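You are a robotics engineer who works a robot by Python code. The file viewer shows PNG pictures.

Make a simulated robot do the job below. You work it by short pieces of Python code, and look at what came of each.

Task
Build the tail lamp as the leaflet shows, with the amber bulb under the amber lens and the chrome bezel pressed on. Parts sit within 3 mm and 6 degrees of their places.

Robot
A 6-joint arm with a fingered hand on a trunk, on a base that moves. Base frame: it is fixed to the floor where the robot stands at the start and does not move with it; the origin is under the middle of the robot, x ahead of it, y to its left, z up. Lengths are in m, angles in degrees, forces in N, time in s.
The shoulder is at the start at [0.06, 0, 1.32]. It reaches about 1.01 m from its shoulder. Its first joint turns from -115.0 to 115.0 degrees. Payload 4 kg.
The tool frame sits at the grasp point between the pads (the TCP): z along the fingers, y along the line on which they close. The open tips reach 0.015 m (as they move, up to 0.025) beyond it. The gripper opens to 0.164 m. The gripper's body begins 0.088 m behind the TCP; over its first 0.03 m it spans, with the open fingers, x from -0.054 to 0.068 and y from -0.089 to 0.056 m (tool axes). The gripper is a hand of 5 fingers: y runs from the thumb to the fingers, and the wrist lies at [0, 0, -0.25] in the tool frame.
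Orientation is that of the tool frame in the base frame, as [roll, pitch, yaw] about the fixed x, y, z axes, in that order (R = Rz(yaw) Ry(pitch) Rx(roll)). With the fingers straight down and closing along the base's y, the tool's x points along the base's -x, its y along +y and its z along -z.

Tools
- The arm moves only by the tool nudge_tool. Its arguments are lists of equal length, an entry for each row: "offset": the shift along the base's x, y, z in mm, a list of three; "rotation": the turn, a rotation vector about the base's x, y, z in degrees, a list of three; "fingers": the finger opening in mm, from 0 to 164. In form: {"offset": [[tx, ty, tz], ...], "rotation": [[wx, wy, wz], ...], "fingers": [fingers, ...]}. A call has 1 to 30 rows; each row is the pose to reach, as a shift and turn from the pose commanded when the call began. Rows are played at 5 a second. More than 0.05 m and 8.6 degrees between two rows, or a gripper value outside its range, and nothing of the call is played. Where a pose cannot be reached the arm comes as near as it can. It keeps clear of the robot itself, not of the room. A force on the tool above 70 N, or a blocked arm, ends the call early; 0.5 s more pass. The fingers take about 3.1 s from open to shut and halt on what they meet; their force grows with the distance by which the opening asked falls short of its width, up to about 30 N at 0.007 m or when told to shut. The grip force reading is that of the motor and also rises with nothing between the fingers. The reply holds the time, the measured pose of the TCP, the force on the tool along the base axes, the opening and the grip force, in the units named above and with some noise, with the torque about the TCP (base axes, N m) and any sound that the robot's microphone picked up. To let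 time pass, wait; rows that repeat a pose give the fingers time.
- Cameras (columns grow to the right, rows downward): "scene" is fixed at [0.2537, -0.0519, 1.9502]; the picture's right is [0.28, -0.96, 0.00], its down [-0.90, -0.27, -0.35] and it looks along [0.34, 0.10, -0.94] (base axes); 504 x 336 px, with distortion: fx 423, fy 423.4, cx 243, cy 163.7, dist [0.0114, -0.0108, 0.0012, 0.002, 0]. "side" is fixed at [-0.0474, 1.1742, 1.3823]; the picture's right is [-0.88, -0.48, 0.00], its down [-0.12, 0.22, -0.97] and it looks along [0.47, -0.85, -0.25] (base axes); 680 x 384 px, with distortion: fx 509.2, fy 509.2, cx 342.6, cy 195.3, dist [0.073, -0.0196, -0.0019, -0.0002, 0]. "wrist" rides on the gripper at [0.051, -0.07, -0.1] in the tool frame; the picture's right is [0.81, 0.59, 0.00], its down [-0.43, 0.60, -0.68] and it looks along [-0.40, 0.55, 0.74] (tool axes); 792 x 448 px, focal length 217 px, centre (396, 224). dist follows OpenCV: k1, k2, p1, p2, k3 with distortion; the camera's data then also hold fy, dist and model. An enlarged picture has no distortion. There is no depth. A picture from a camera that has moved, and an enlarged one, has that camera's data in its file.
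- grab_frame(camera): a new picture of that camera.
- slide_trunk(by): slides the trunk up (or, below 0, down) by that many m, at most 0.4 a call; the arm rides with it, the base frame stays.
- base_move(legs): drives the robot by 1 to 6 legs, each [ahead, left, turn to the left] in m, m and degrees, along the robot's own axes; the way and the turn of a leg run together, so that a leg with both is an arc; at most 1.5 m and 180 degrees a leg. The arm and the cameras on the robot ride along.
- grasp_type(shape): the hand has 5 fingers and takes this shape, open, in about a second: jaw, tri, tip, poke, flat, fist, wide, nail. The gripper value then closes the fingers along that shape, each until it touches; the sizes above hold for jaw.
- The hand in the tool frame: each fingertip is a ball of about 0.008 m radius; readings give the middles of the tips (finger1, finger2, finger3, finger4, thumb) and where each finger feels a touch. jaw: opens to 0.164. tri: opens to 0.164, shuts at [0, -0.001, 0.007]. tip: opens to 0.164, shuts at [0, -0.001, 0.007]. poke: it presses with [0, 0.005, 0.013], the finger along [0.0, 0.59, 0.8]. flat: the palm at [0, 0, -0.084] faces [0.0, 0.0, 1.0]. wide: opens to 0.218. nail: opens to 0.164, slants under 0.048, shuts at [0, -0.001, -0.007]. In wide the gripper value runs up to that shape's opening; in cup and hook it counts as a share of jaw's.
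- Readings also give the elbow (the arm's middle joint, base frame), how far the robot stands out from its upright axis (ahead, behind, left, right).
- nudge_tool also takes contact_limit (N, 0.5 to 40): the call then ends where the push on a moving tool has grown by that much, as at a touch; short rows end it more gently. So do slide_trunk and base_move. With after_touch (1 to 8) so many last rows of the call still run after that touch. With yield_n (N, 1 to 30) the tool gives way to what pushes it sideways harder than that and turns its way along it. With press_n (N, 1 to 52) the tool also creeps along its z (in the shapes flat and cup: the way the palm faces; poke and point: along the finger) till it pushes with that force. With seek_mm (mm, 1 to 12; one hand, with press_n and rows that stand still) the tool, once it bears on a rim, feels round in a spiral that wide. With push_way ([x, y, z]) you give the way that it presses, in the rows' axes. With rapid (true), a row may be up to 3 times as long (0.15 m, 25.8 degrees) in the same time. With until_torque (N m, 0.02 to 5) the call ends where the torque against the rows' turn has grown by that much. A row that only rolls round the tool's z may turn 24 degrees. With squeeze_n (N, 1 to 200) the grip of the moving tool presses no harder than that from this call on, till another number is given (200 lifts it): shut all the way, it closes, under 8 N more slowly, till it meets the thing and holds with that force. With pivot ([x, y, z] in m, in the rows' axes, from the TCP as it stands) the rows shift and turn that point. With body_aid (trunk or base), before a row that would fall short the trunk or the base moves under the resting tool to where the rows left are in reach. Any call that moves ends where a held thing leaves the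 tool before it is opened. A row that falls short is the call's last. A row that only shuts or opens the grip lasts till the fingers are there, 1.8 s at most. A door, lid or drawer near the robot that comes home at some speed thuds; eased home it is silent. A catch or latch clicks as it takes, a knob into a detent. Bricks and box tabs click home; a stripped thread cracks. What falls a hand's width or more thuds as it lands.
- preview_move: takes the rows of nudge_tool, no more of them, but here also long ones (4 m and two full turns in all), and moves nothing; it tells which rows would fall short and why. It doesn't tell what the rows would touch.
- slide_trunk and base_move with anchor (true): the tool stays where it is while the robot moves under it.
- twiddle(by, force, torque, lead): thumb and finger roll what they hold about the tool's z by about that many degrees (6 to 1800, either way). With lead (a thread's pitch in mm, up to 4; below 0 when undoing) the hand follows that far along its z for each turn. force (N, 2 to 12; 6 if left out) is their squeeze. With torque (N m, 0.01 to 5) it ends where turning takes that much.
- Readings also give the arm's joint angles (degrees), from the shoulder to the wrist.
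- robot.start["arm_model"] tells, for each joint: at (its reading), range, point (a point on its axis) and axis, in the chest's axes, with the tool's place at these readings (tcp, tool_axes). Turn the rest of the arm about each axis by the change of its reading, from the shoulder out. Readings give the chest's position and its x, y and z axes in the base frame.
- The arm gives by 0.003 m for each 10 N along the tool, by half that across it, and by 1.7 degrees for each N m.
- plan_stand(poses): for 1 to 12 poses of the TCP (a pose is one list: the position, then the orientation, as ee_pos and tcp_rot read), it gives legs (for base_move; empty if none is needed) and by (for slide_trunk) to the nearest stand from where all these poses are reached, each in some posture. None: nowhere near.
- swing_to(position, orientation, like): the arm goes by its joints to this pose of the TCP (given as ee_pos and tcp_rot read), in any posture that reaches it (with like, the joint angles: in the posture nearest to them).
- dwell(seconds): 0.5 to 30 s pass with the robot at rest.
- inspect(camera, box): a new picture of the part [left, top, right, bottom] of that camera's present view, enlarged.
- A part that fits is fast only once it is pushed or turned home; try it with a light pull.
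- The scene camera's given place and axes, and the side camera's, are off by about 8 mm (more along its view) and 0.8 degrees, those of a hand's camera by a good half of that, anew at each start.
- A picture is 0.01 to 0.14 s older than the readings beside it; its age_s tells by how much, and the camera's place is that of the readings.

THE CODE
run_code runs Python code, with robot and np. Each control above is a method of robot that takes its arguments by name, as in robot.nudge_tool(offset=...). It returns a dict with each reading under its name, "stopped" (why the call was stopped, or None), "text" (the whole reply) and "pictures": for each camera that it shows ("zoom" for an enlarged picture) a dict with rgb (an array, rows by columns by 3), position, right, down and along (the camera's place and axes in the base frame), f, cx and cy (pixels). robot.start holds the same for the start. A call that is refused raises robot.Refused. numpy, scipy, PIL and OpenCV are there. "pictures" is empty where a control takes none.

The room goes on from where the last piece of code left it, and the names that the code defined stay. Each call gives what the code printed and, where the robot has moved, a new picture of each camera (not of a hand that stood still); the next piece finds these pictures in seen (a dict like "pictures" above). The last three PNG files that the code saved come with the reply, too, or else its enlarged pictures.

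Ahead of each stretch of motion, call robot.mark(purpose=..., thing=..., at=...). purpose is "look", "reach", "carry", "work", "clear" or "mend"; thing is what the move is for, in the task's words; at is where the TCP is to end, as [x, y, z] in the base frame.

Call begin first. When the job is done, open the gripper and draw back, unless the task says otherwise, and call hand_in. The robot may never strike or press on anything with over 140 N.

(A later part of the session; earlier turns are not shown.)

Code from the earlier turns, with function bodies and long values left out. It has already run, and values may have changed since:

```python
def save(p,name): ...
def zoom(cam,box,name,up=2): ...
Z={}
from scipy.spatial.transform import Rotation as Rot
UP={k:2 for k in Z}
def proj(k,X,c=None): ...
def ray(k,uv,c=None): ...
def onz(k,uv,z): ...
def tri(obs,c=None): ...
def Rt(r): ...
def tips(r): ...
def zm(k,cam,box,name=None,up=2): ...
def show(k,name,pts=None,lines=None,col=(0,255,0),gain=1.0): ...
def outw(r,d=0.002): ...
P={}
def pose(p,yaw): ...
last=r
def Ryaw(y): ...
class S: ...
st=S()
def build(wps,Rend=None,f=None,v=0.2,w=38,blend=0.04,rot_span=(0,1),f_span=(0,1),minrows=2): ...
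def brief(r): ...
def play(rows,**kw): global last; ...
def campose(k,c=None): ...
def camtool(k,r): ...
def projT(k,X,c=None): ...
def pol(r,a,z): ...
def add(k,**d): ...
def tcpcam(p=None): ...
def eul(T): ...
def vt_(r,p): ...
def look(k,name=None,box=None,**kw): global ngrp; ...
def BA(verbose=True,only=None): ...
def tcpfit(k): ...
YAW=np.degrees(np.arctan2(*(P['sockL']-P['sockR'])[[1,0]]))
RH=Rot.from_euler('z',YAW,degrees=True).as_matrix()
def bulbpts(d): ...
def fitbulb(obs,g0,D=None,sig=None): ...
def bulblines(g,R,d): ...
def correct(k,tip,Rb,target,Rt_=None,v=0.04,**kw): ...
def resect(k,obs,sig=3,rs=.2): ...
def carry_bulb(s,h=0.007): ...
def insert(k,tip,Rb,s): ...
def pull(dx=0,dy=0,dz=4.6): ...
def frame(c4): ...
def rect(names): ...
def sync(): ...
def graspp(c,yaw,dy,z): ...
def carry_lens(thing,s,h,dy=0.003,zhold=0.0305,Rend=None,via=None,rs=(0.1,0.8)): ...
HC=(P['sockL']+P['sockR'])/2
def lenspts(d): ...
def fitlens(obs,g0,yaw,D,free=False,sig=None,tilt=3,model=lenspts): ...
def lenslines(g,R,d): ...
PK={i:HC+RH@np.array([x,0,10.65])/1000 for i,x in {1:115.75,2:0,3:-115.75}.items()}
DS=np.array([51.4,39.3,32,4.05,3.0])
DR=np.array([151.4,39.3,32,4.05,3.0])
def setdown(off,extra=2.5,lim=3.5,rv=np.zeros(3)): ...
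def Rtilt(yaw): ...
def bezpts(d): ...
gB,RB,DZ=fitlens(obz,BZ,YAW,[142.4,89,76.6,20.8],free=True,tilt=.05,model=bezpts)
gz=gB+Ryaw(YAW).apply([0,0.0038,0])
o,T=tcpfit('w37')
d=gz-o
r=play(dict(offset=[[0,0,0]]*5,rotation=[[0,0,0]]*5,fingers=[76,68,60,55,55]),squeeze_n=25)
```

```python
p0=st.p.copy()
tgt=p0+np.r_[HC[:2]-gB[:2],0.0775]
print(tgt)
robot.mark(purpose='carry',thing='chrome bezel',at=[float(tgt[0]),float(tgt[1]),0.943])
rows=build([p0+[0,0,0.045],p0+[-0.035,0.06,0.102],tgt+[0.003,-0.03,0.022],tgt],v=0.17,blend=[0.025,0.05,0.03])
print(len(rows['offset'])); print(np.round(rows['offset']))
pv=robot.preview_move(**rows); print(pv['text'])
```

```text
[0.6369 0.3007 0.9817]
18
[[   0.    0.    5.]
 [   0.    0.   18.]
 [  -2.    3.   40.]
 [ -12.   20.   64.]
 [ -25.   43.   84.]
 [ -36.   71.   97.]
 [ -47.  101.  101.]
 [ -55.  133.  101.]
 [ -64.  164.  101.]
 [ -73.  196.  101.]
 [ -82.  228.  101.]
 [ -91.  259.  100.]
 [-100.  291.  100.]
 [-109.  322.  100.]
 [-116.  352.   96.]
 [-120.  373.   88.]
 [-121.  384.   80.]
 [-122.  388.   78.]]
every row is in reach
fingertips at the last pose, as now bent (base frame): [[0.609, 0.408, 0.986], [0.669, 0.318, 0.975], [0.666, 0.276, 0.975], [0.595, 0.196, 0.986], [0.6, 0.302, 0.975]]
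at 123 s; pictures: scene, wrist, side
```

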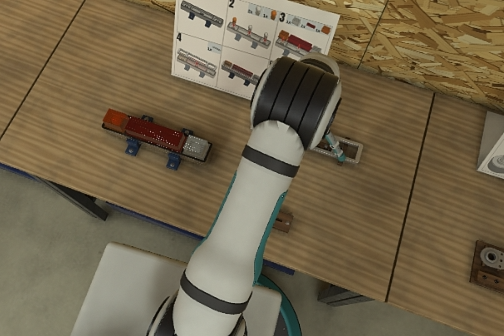

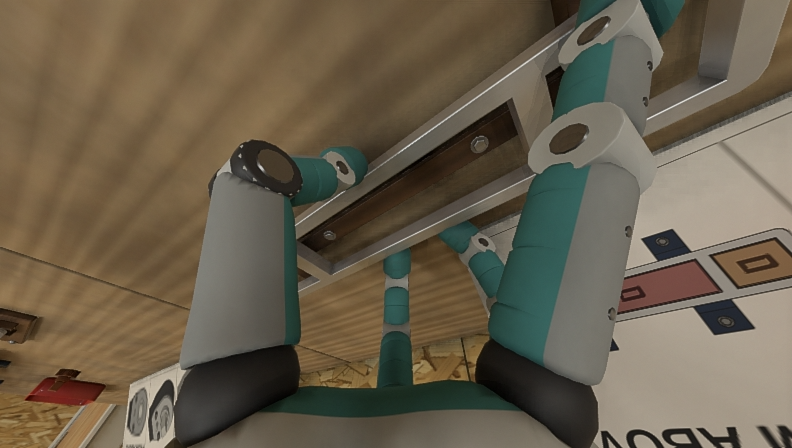

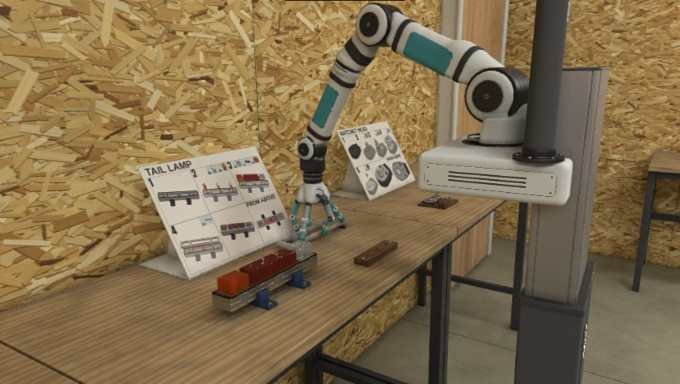

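```python
tgt[2]+=0.002
rows=build([p0+[0,0,0.045],p0+[-0.035,0.06,0.104],tgt+[0.003,-0.03,0.022],tgt],v=0.16,blend=[0.025,0.05,0.03])
r=play(rows)
look('w41','w41.png',gain=1.2)
zm('s41','side',[200,222,330,296],'s41.png')
zm('c41','scene',[95,95,221,179],'c41.png')
```

```text
{'stopped': None, 't': 127.5, 'ee_pos': [0.6375, 0.2987, 0.9847], 'tcp_rot': [179.7, 0.2, 86.3], 'wrist_force': [-0.3, -0.6, -0.9], 'ft_torque': [0.0, 0.02, 0.04], 'width': 0.062, 'grasp_force': 25.2, 'fingertips': [[0.1052, -0.0351, -0.004], [0.0216, 0.0297, 0.0057], [-0.0217, 0.0299, 0.0058], [-0.1028, -0.0342, -0.0047], [-0.0001, -0.0377, 0.0065]], 'touch': [[0.105, -0.0339, 0.002], [0.0217, 0.0242, 0.0062], [-0.0211, 0.0259, 0.0055], [-0.1023, -0.0338, 0.0031], [0.0003, -0.0325, 0.006]], 'joint angles': [-35.1, 42.5, 0.0, 104.5, -0.5, 32.8, 39.1], "joints allow a turn about the tool's z of": [130.0, -210.0]}
at 127 s; pictures: scene, wrist, side, w41.png, s41.png, c41.png
```

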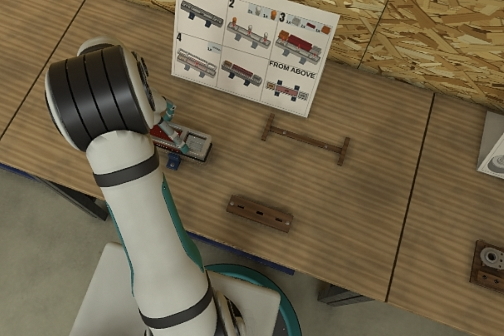

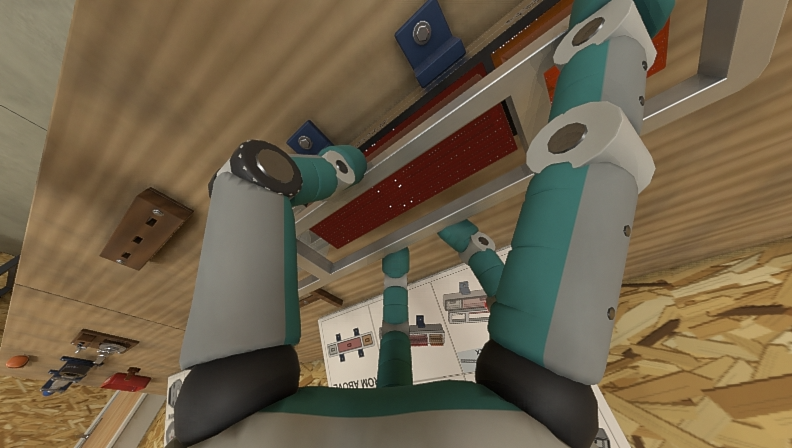

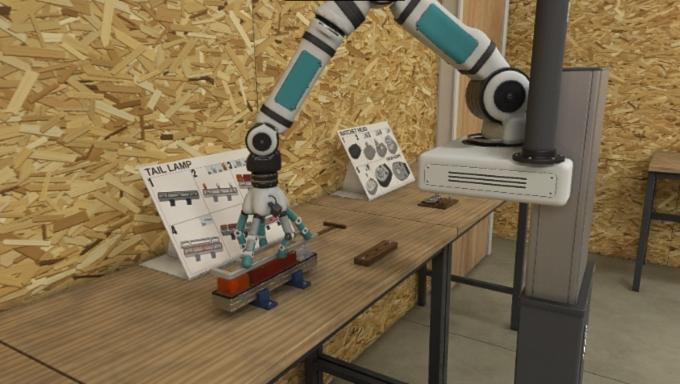

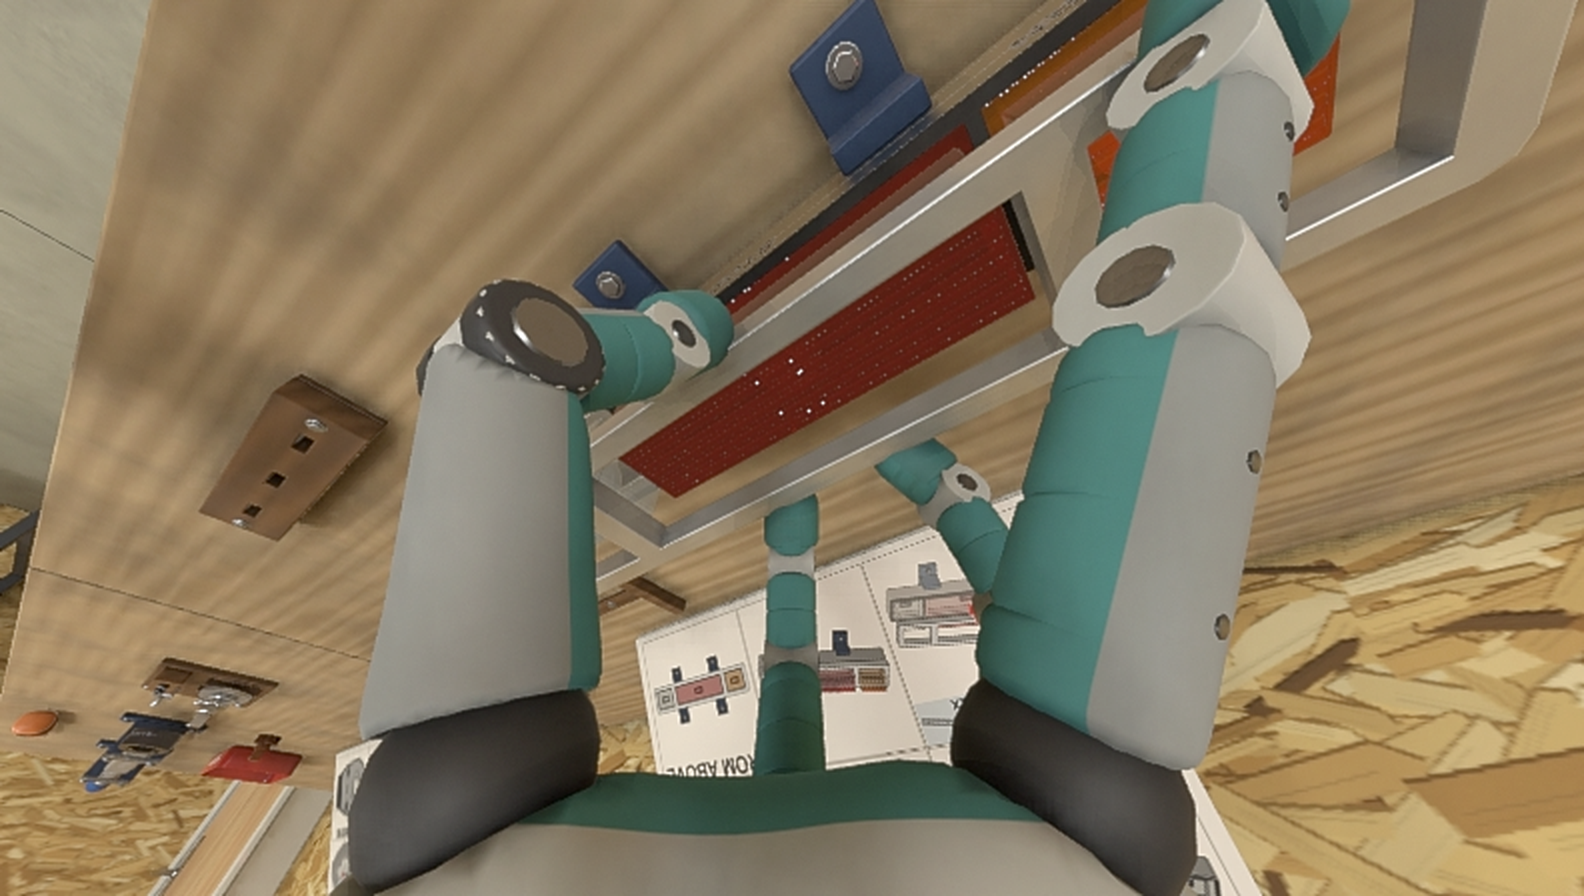

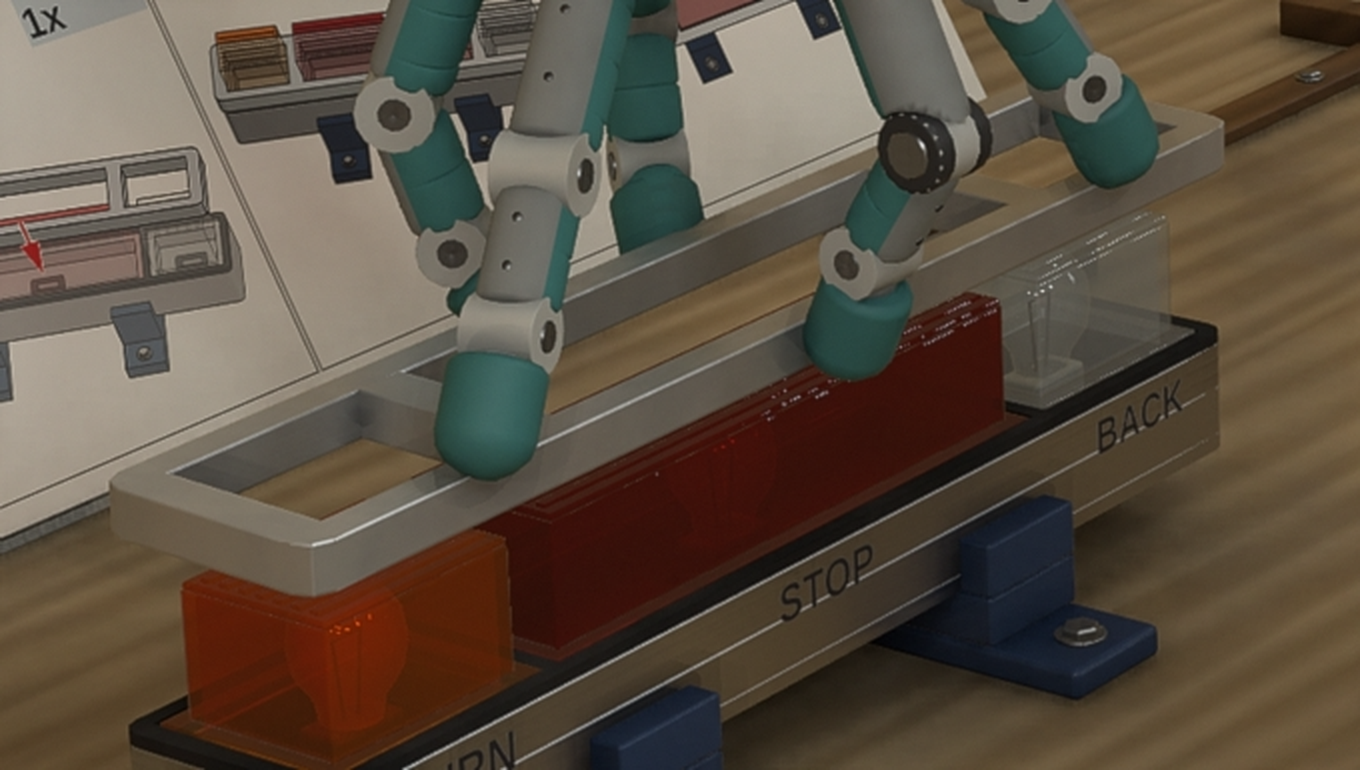

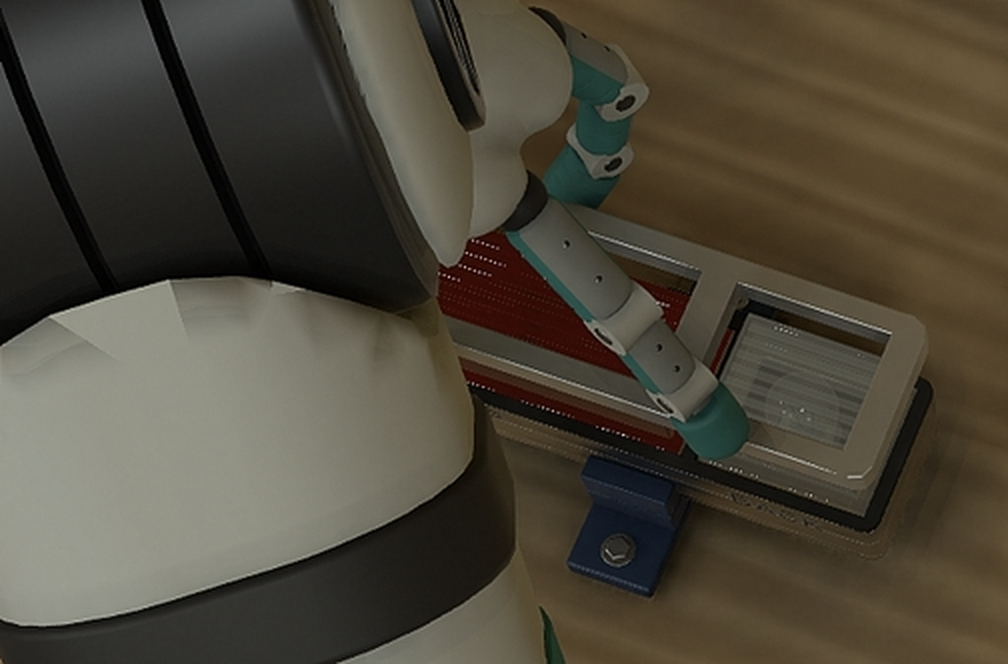

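```python
mS=lenspts(DS); mR=lenspts(DR)
print({k:np.round(v*1000,1).tolist() for k,v in mR.items()})
for i,m in ((1,mS),(2,mR),(3,mS)):
    for n,v in m.items(): P['L%d%s'%(i,n)]=PK[i]+RH@v
print(PK)
for n in ['boltL','boltR','rackL','L2tLF','L2tRF','L2tRN','L2tLN','L1tLF','L1tRN','L2rLN','L1rRN']:
    print(n,np.round(proj('w41',P[n])))
look('w41a','w41a.png',box=[440,40,600,130],gain=1.3)
look('w41b','w41b.png',box=[270,200,430,290],gain=1.3)
look('w41c','w41c.png',box=[620,20,780,110],gain=1.3)
```

```text
{'tLN': [75.7, 19.6, 32.0], 'rLN': [75.7, 19.6, 3.0], 'fLN': [79.8, 23.7, 3.0], 'bLN': [79.8, 23.7, 0.0], 'tLF': [75.7, -19.6, 32.0], 'rLF': [75.7, -19.6, 3.0], 'fLF': [79.8, -23.7, 3.0], 'bLF': [79.8, -23.7, 0.0], 'tRN': [-75.7, 19.6, 32.0], 'rRN': [-75.7, 19.6, 3.0], 'fRN': [-79.8, 23.7, 3.0], 'bRN': [-79.8, 23.7, 0.0], 'tRF': [-75.7, -19.6, 32.0], 'rRF': [-75.7, -19.6, 3.0], 'fRF': [-79.8, -23.7, 3.0], 'bRF': [-79.8, -23.7, 0.0]}
{1: array([0.6396, 0.4171, 0.927 ]), 2: array([0.6325, 0.3016, 0.927 ]), 3: array([0.6253, 0.186 , 0.927 ])}
boltL [845.  61.]
boltR [609. 283.]
rackL [313. 425.]
L2tLF [1036.  295.]
L2tRF [675. 496.]
L2tRN [598. 443.]
L2tLN [988. 167.]
L1tLF [1338.  126.]
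L1tRN [1051.  122.]
L2rLN [956. 145.]
L1rRN [1006.  107.]
at 127 s; pictures: w41a.png, w41b.png, w41c.png
```

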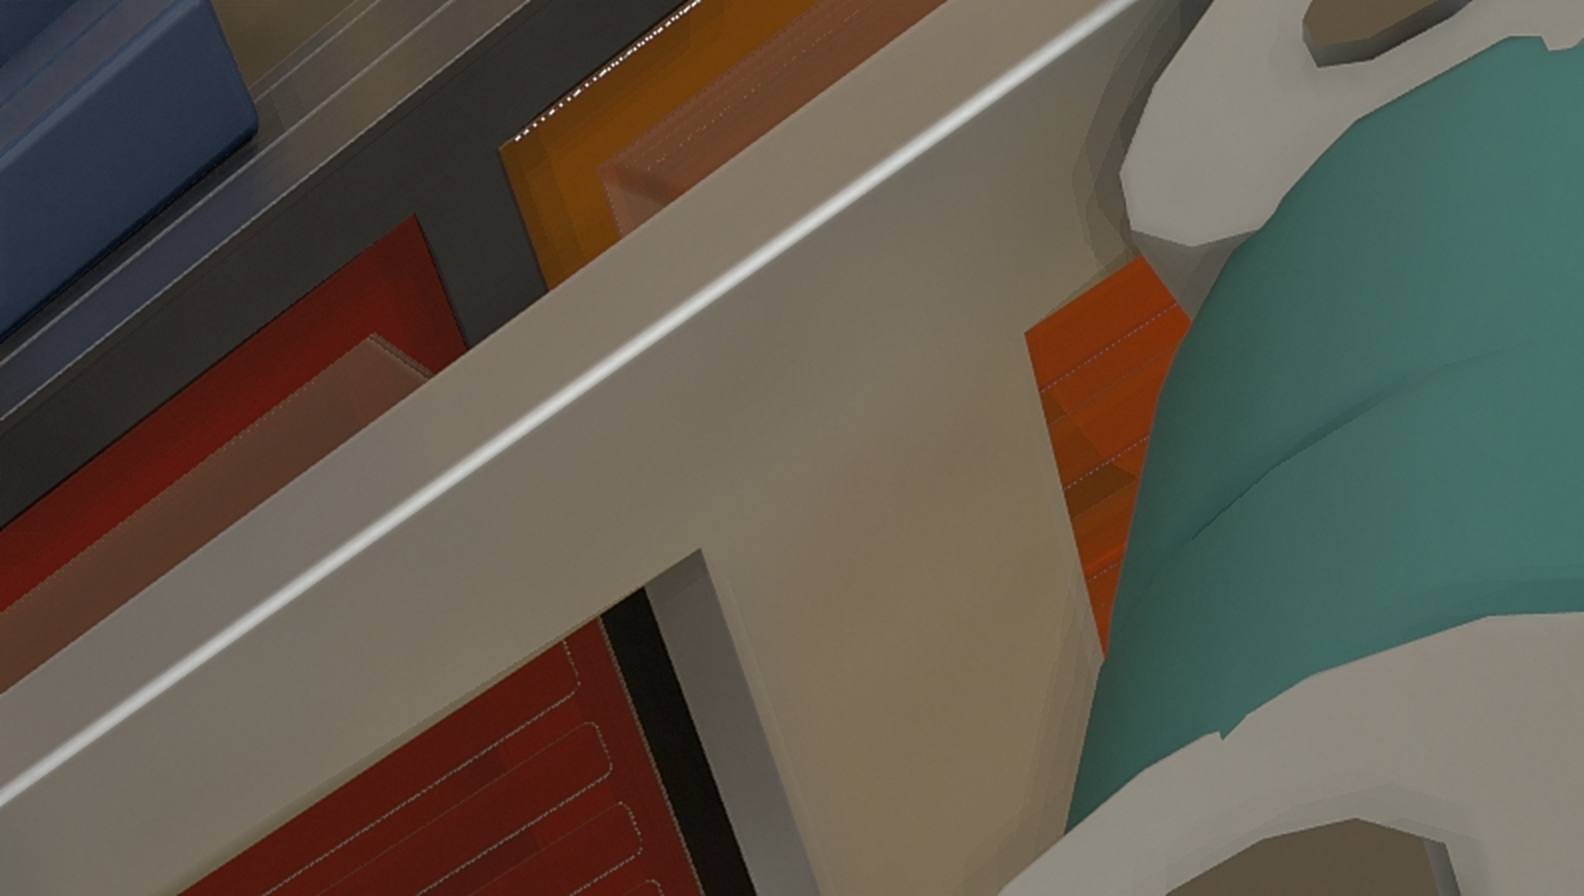

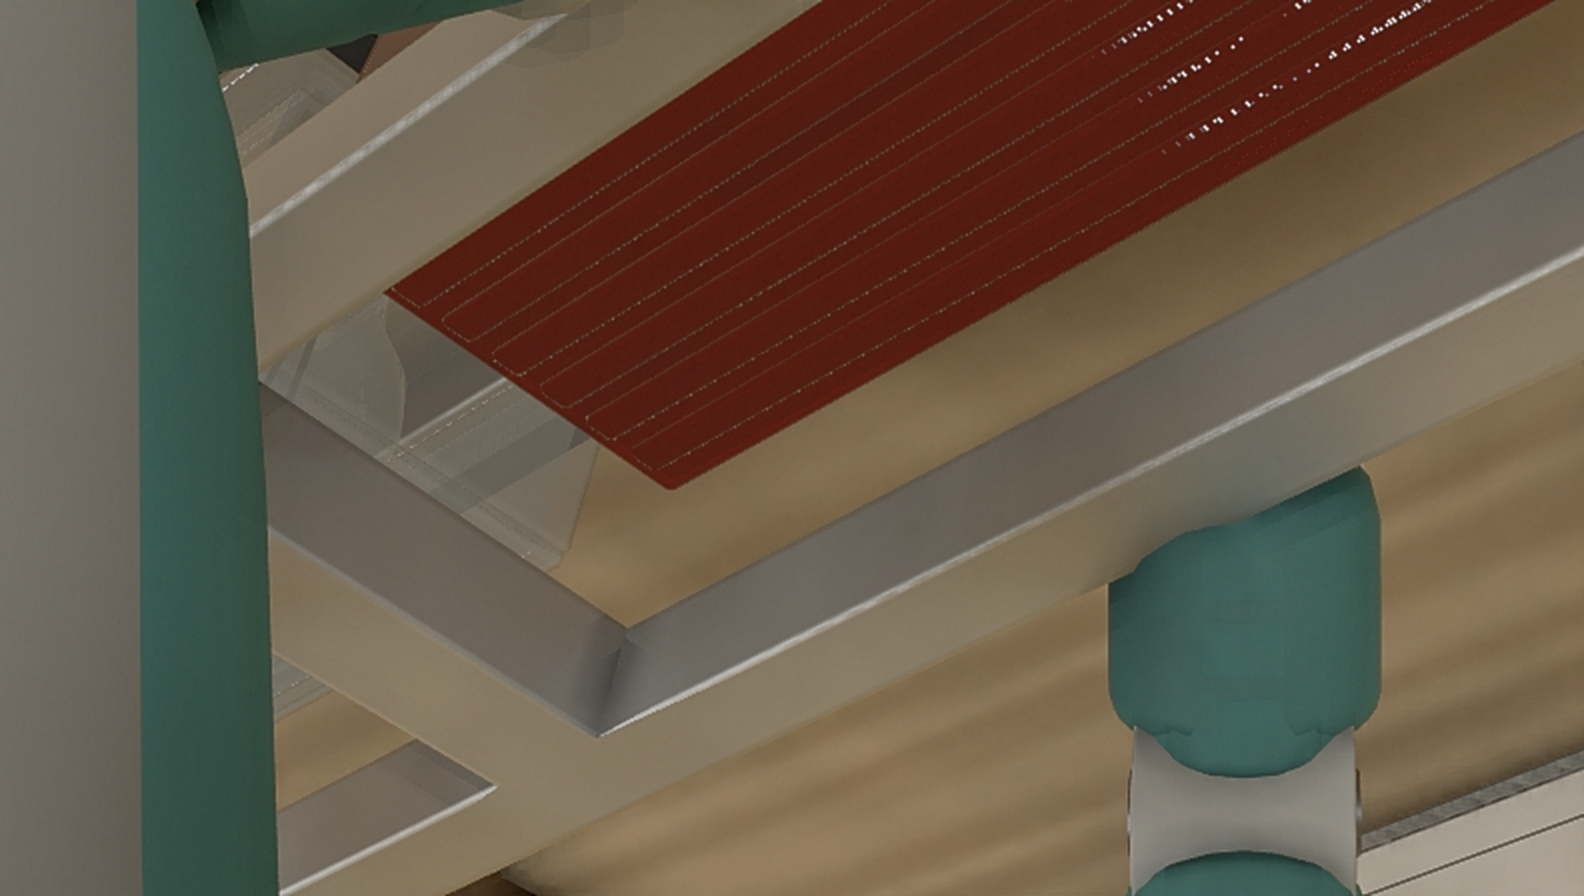

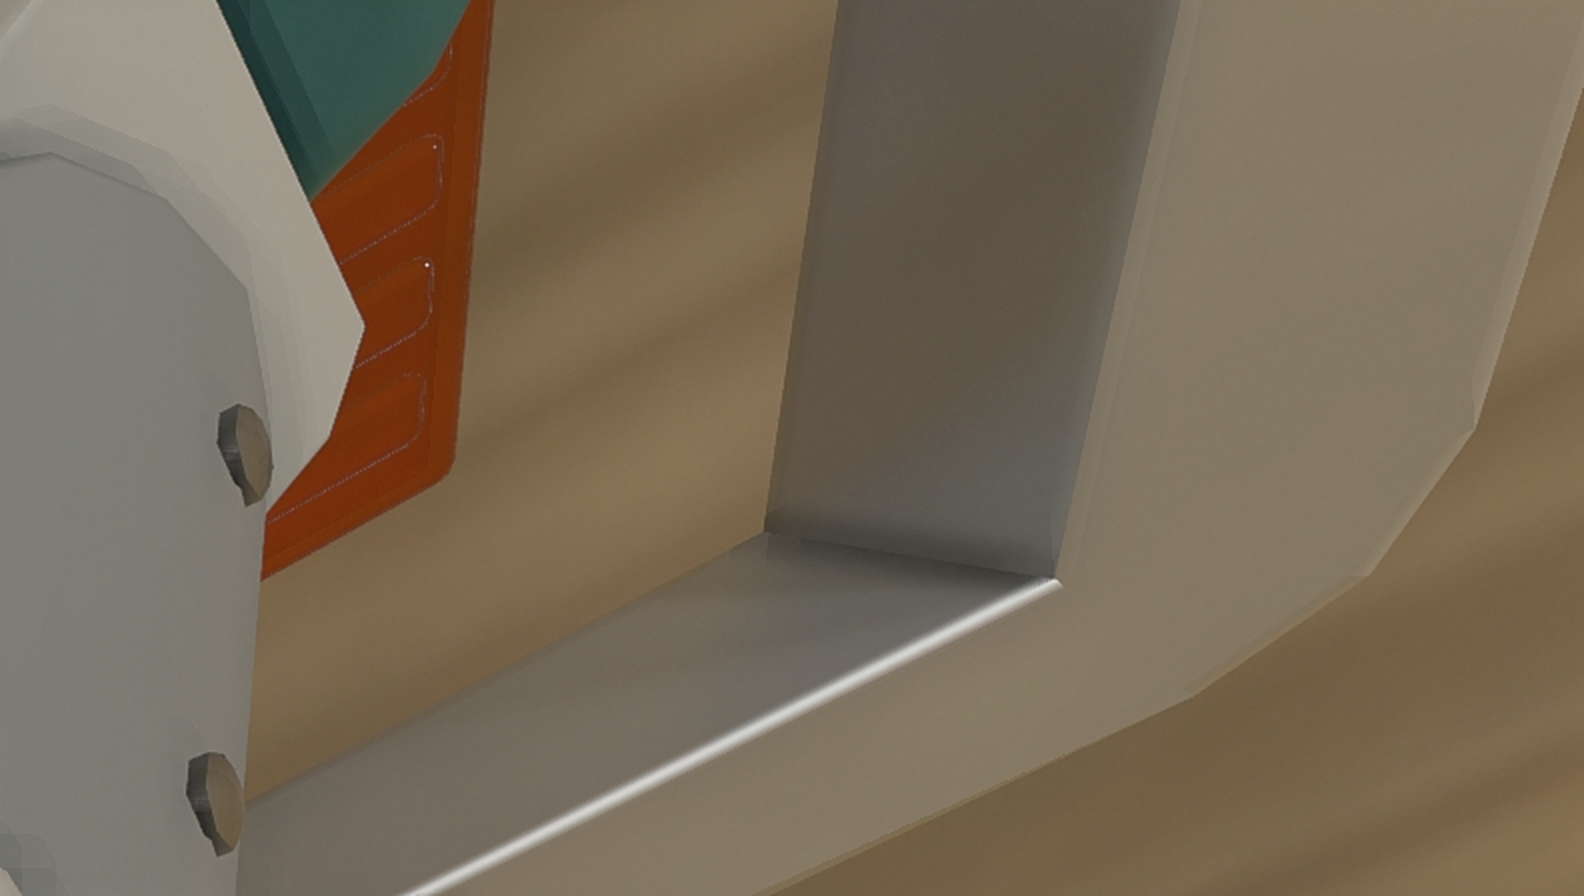

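```python
def conv(kz,uv,k):
    a,b=Z[kz],Z[k]
    # same convention as proj: go through the ray in camera axes
    x=((uv[0]+.5)/UP[kz]-.5-a['cx'])/a['f']; y=((uv[1]+.5)/UP[kz]-.5-a['cy'])/a['f']
    return np.array([(x*b['f']+b['cx']+.5)*UP[k]-.5,(y*b['f']+b['cy']+.5)*UP[k]-.5])
print({k:Z['w41a'][k] for k in ('f','cx','cy','along')},{k:Z['w41'][k] for k in ('f','cx','cy','along')})
cv=lambda kz,u,v: conv(kz,(u,v),'w41')
land={'boltL':(844,63),'boltR':(610,285),'rackL':(315,425),'L2tLF':(1035,297),'L2tRF':cv('w41b',670,491),'L1tLF':cv('w41c',453,474),'L2rLN':cv('w41a',372,335),'L1rRN':cv('w41a',601,165),'G2NL':cv('w41a',415,213),'G1NR':cv('w41a',499,147)}
print({k:np.round(v,1).tolist() for k,v in land.items()})
resect('w41',land,sig=1.5)
def bez2(d):
    m=bezpts(d); t=d[4] if len(d)>4 else 11.5
    m.update({k+'b':v-[0,0,t/1000] for k,v in list(m.items())}); return m
ob={'w41':{'2NL':cv('w41a',701,548),'1NR':cv('w41a',1025,332),'2FR':cv('w41b',598,737),'2FRb':cv('w41b',627,627),'3FL':cv('w41b',497,786),'1FL':cv('w41c',1057,579),'1FLb':cv('w41c',765,531)},
    's41':{'1FL':(167,473),'1NL':(320,520),'1FR':(360,390),'2FL':(400,372),'2NR':(1005,204),'3NR':(1172,127)},
    'c41':{'3FL':(738,283),'3FR':(891,333),'3NR':(844,450),'2FR':(702,271)}}
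g,Rg,d=fitlens(ob,np.r_[HC[:2],0.983],YAW,list(DZ)+[11.5],free=True,sig={'w41':1.5,'s41':3,'c41':3},model=bez2)
print('offset in housing axes',RH.T@(g-HC)*1000)
g2,Rg2,d2=fitlens({'w41':ob['w41']},np.r_[HC[:2],0.983],YAW,d,sig={'w41':1.5},model=bez2)
print('wrist only',RH.T@(g2-HC)*1000)
g3,Rg3,d3=fitlens({k:ob[k] for k in ('s41','c41')},np.r_[HC[:2],0.983],YAW,d,model=bez2)
print('fixed only',RH.T@(g3-HC)*1000)
LL=lenslines(PK[1],RH,DS)+lenslines(PK[2],RH,DR)+lenslines(PK[3],RH,DS)
show('s41','s41o.png',lines=LL,gain=1.3); show('c41','c41o.png',lines=LL,gain=1.5)
```

```text
{'f': 1074.0, 'cx': -217.8, 'cy': 912.1, 'along': array([ 0.5243, -0.4359, -0.7314])} {'f': 217.0, 'cx': 396.0, 'cy': 224.0, 'along': array([ 0.5243, -0.4359, -0.7314])}
{'boltL': [844, 63], 'boltR': [610, 285], 'rackL': [315, 425], 'L2tLF': [1035, 297], 'L2tRF': [675.7, 499.1], 'L1tLF': [1332.0, 135.6], 'L2rLN': [955.6, 147.5], 'L1rRN': [1001.8, 113.2], 'G2NL': [964.3, 122.9], 'G1NR': [981.2, 109.5]}
resect [ 0.1 -0.8 -1.1] [-0.03  0.03 -0.05] [ 1.  3. -0.  1. -0.  0. -1.  2. -1. -2. -0. -2. -1.  3.  2. -0.  1. -2.  0. -1.]
tcp [0.6357 0.3008 0.9846] [179.7914   0.2944  86.4291]
base [0.632  0.3009 0.9828] rot [-0.0778 -2.1298  0.0908] dims [142.6779  89.0733  76.955   20.7688  10.8921]
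{'w41': {'2NL': [0, 0], '1NR': [0, 0], '2FR': [0, -1], '2FRb': [0, 0], '3FL': [0, -1], '1FL': [0, -1], '1FLb': [0, 0]}, 's41': {'1FL': [1, -1], '1NL': [0, 1], '1FR': [-1, -1], '2FL': [0, -1], '2NR': [2, 0], '3NR': [3, -1]}, 'c41': {'3FL': [-1, -2], '3FR': [0, -1], '3NR': [0, -4], '2FR': [1, -2]}}
offset in housing axes [-0.7367  0.4519 66.5035]
base [0.632  0.3008 0.983 ] rot [-0.1388 -2.1878  0.1135] dims [142.6779  89.0733  76.955   20.7688  10.8921]
{'w41': {'2NL': [0, 0], '1NR': [0, 0], '2FR': [-1, 0], '2FRb': [0, 0], '3FL': [0, 0], '1FL': [0, -1], '1FLb': [0, 0]}}
wrist only [-0.7554  0.4216 66.6647]
base [0.6319 0.301  0.9826] rot [ 0.1277 -1.2684  0.1399] dims [142.6779  89.0733  76.955   20.7688  10.8921]
{'s41': {'1FL': [1, 0], '1NL': [0, -1], '1FR': [-1, 0], '2FL': [0, 0], '2NR': [2, 1], '3NR': [3, 1]}, 'c41': {'3FL': [-1, -1], '3FR': [0, 0], '3NR': [0, -4], '2FR': [0, -1]}}
fixed only [-0.5767  0.5576 66.3041]
at 127 s; pictures: s41o.png, c41o.png
```

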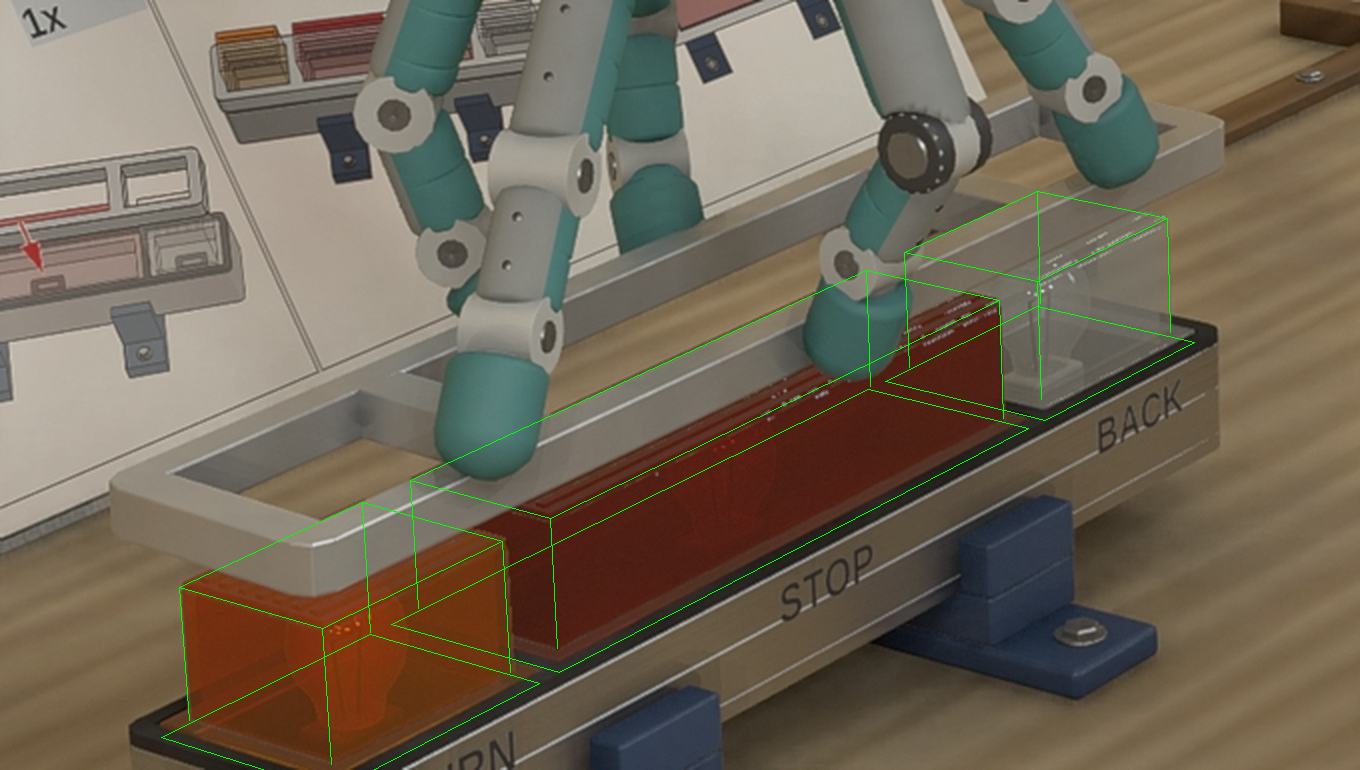

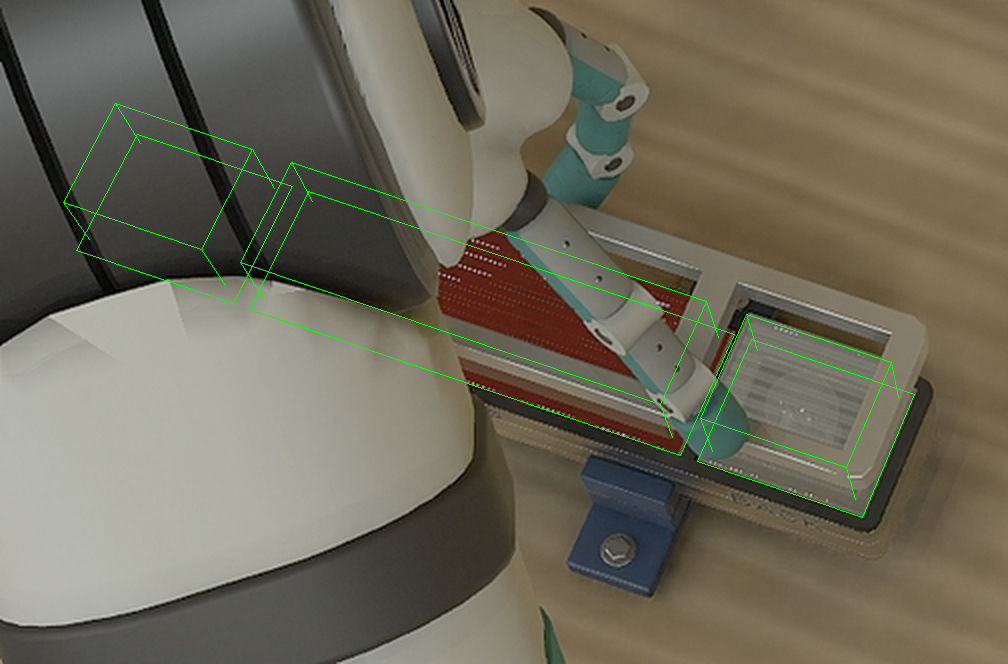

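```python
d,dR=correct('w41',g,Rg,np.r_[HC[:2],0.959+0.011+0.003])
rv=dR.as_rotvec(degrees=True); rv=np.array([0.12,1.9,0.0])
rows=build([st.p+d],Rend=Rot.from_rotvec(rv,degrees=True)*st.R,v=0.03,minrows=4)
r=play(rows,contact_limit=4)
look('w42','w42.png',gain=1.2)
zm('s42','side',[200,222,330,296],'s42.png')
zm('c42','scene',[95,95,221,179],'c42.png')
```

```text
shift [ 0.5578  0.6991 -9.9842] turn [ 0.0778  2.1298 -0.0908]
{'stopped': None, 't': 128.8, 'ee_pos': [0.6366, 0.3009, 0.9714], 'tcp_rot': [-178.3, 0.4, 86.2], 'wrist_force': [0.4, -0.1, -2.3], 'ft_torque': [0.04, -0.02, -0.01], 'width': 0.0614, 'grasp_force': 25.3, 'fingertips': [[0.1052, -0.0351, -0.004], [0.0216, 0.0297, 0.0057], [-0.0217, 0.0299, 0.0058], [-0.1028, -0.0342, -0.0047], [-0.0001, -0.0377, 0.0065]], 'touch': [[0.1056, -0.0336, 0.0016], [0.0221, 0.0253, 0.0056], [-0.0218, 0.0256, 0.0053], [-0.1025, -0.0336, 0.0026], [0.0002, -0.034, 0.0056]], 'joint angles': [-34.6, 44.8, 0.0, 102.5, 1.5, 34.2, 37.0], "joints allow a turn about the tool's z of": [130.0, -210.0]}
at 129 s; pictures: scene, wrist, side, w42.png, s42.png, c42.png
```

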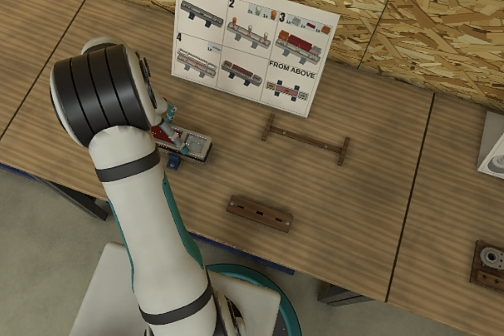

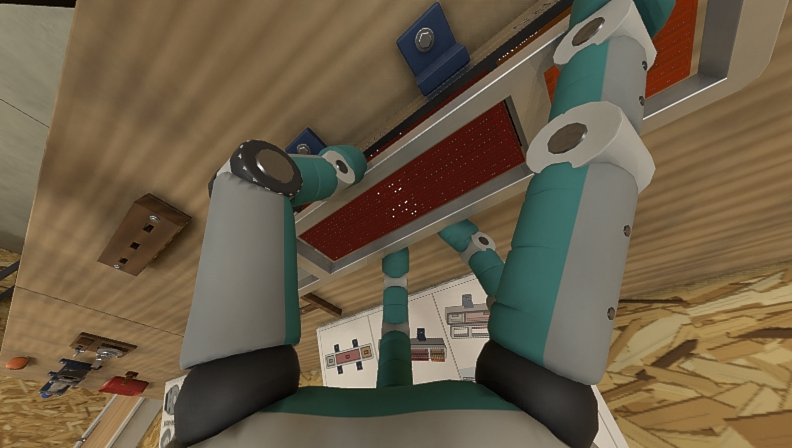

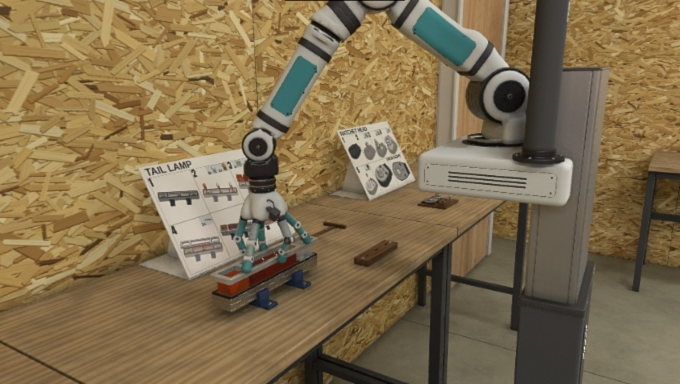

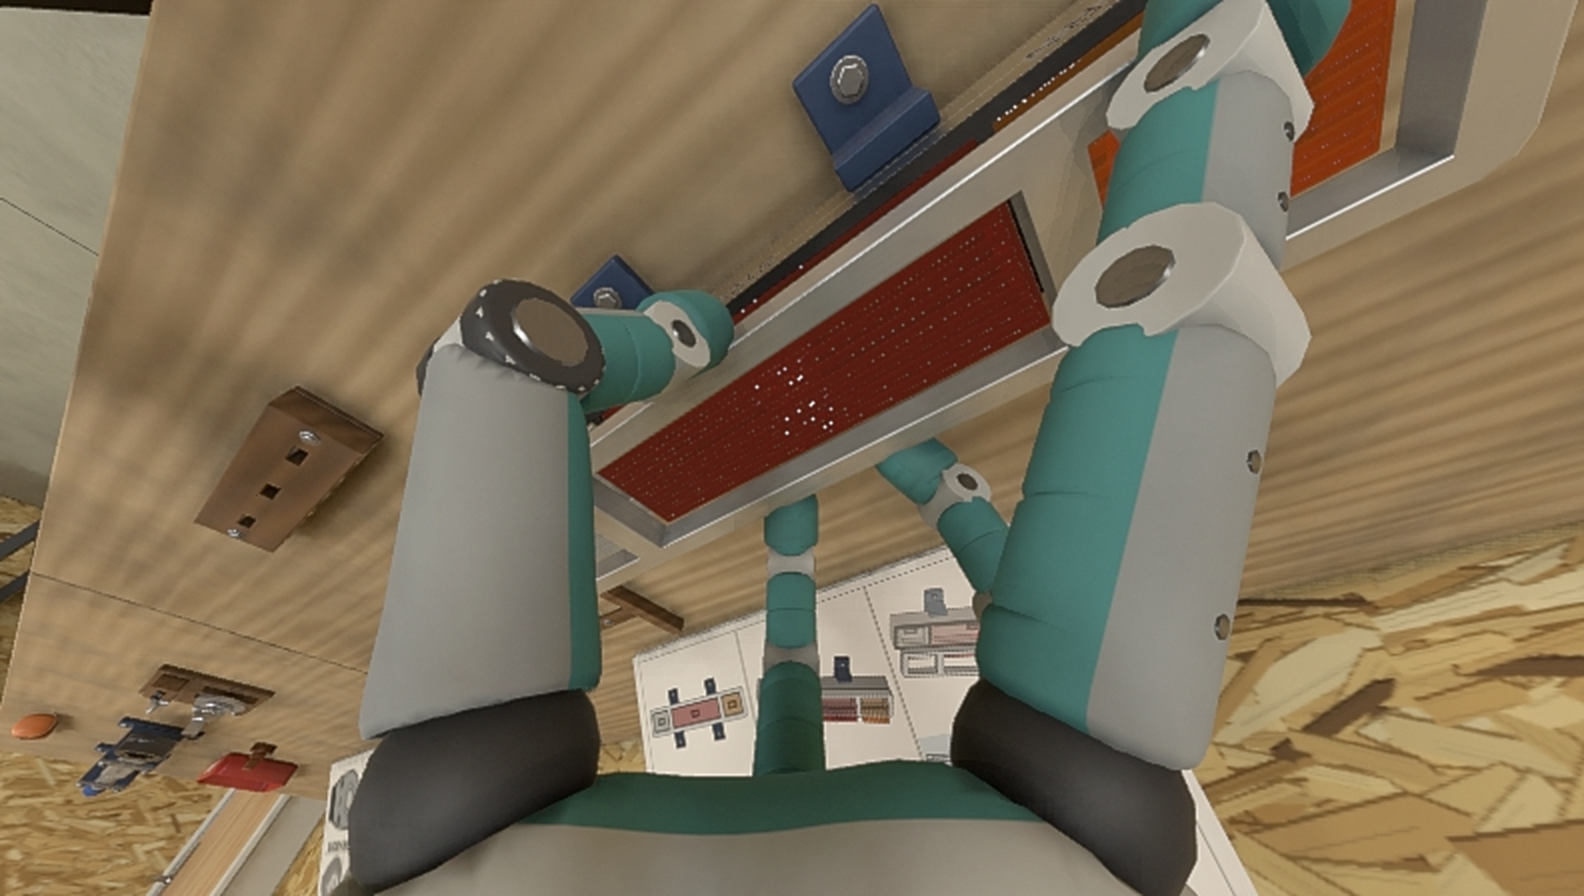

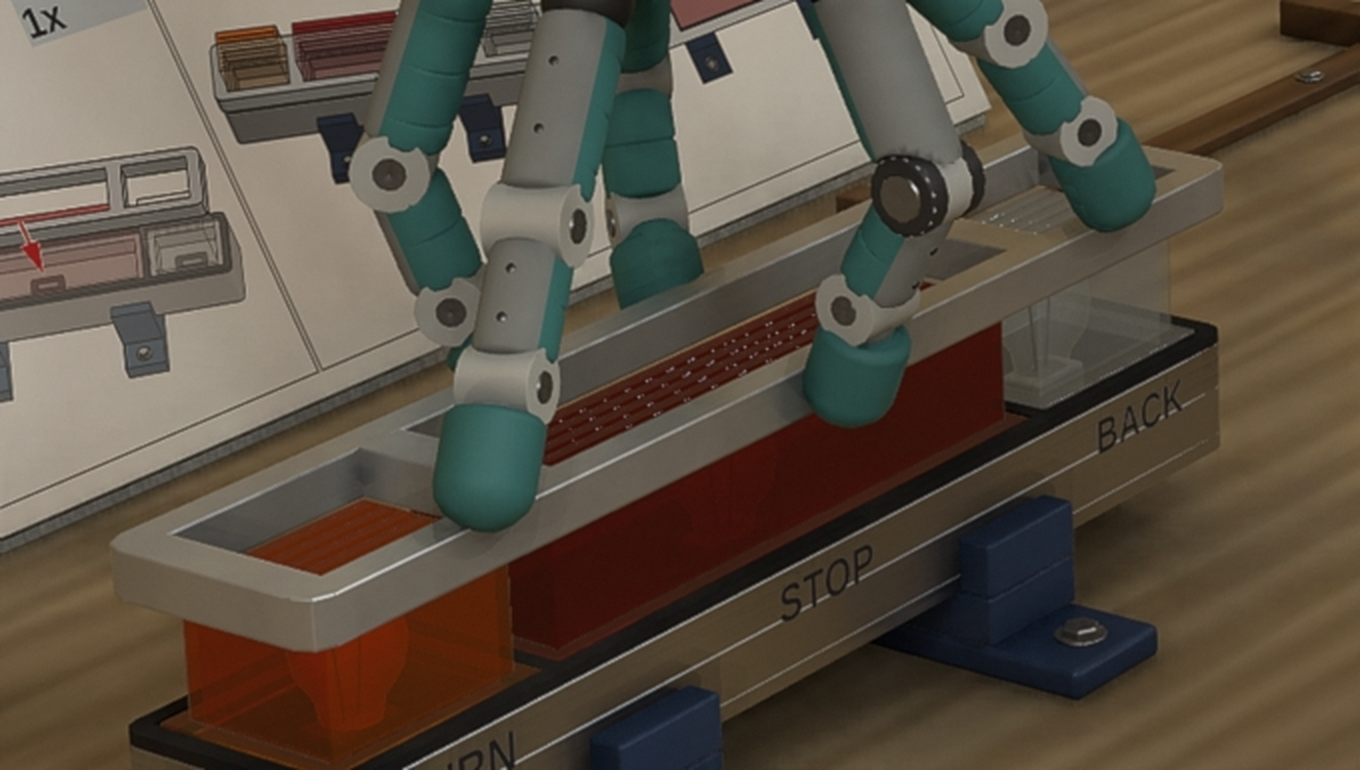

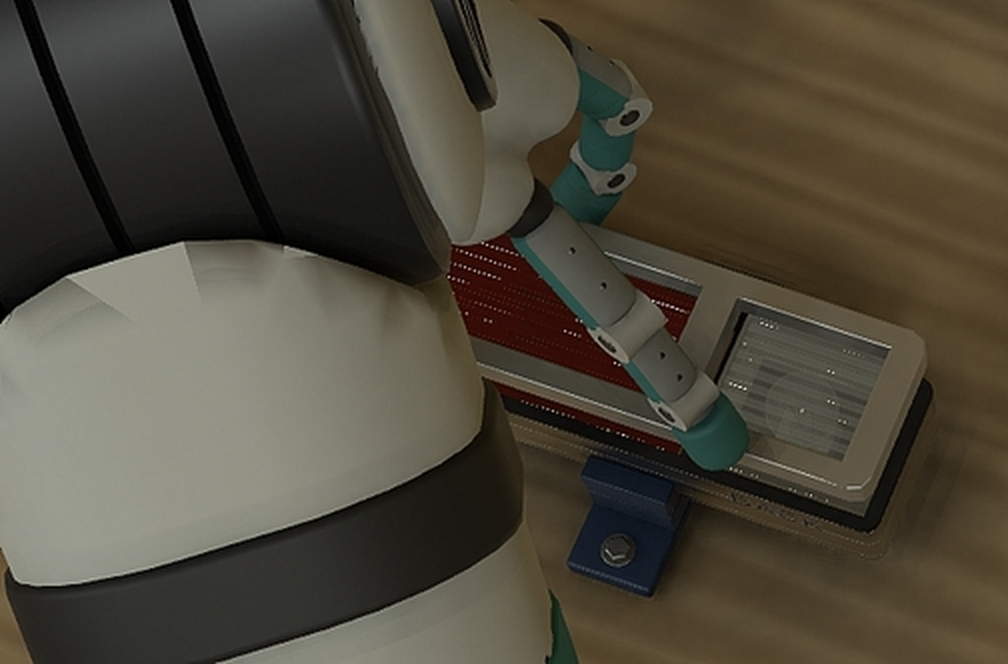

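```python
look('w42a','w42a.png',box=[440,90,600,180],gain=1.3)
look('w42b','w42b.png',box=[270,200,430,290],gain=1.3)
look('w42c','w42c.png',box=[620,20,780,110],gain=1.3)
```

```text
at 129 s; pictures: w42a.png, w42b.png, w42c.png
```

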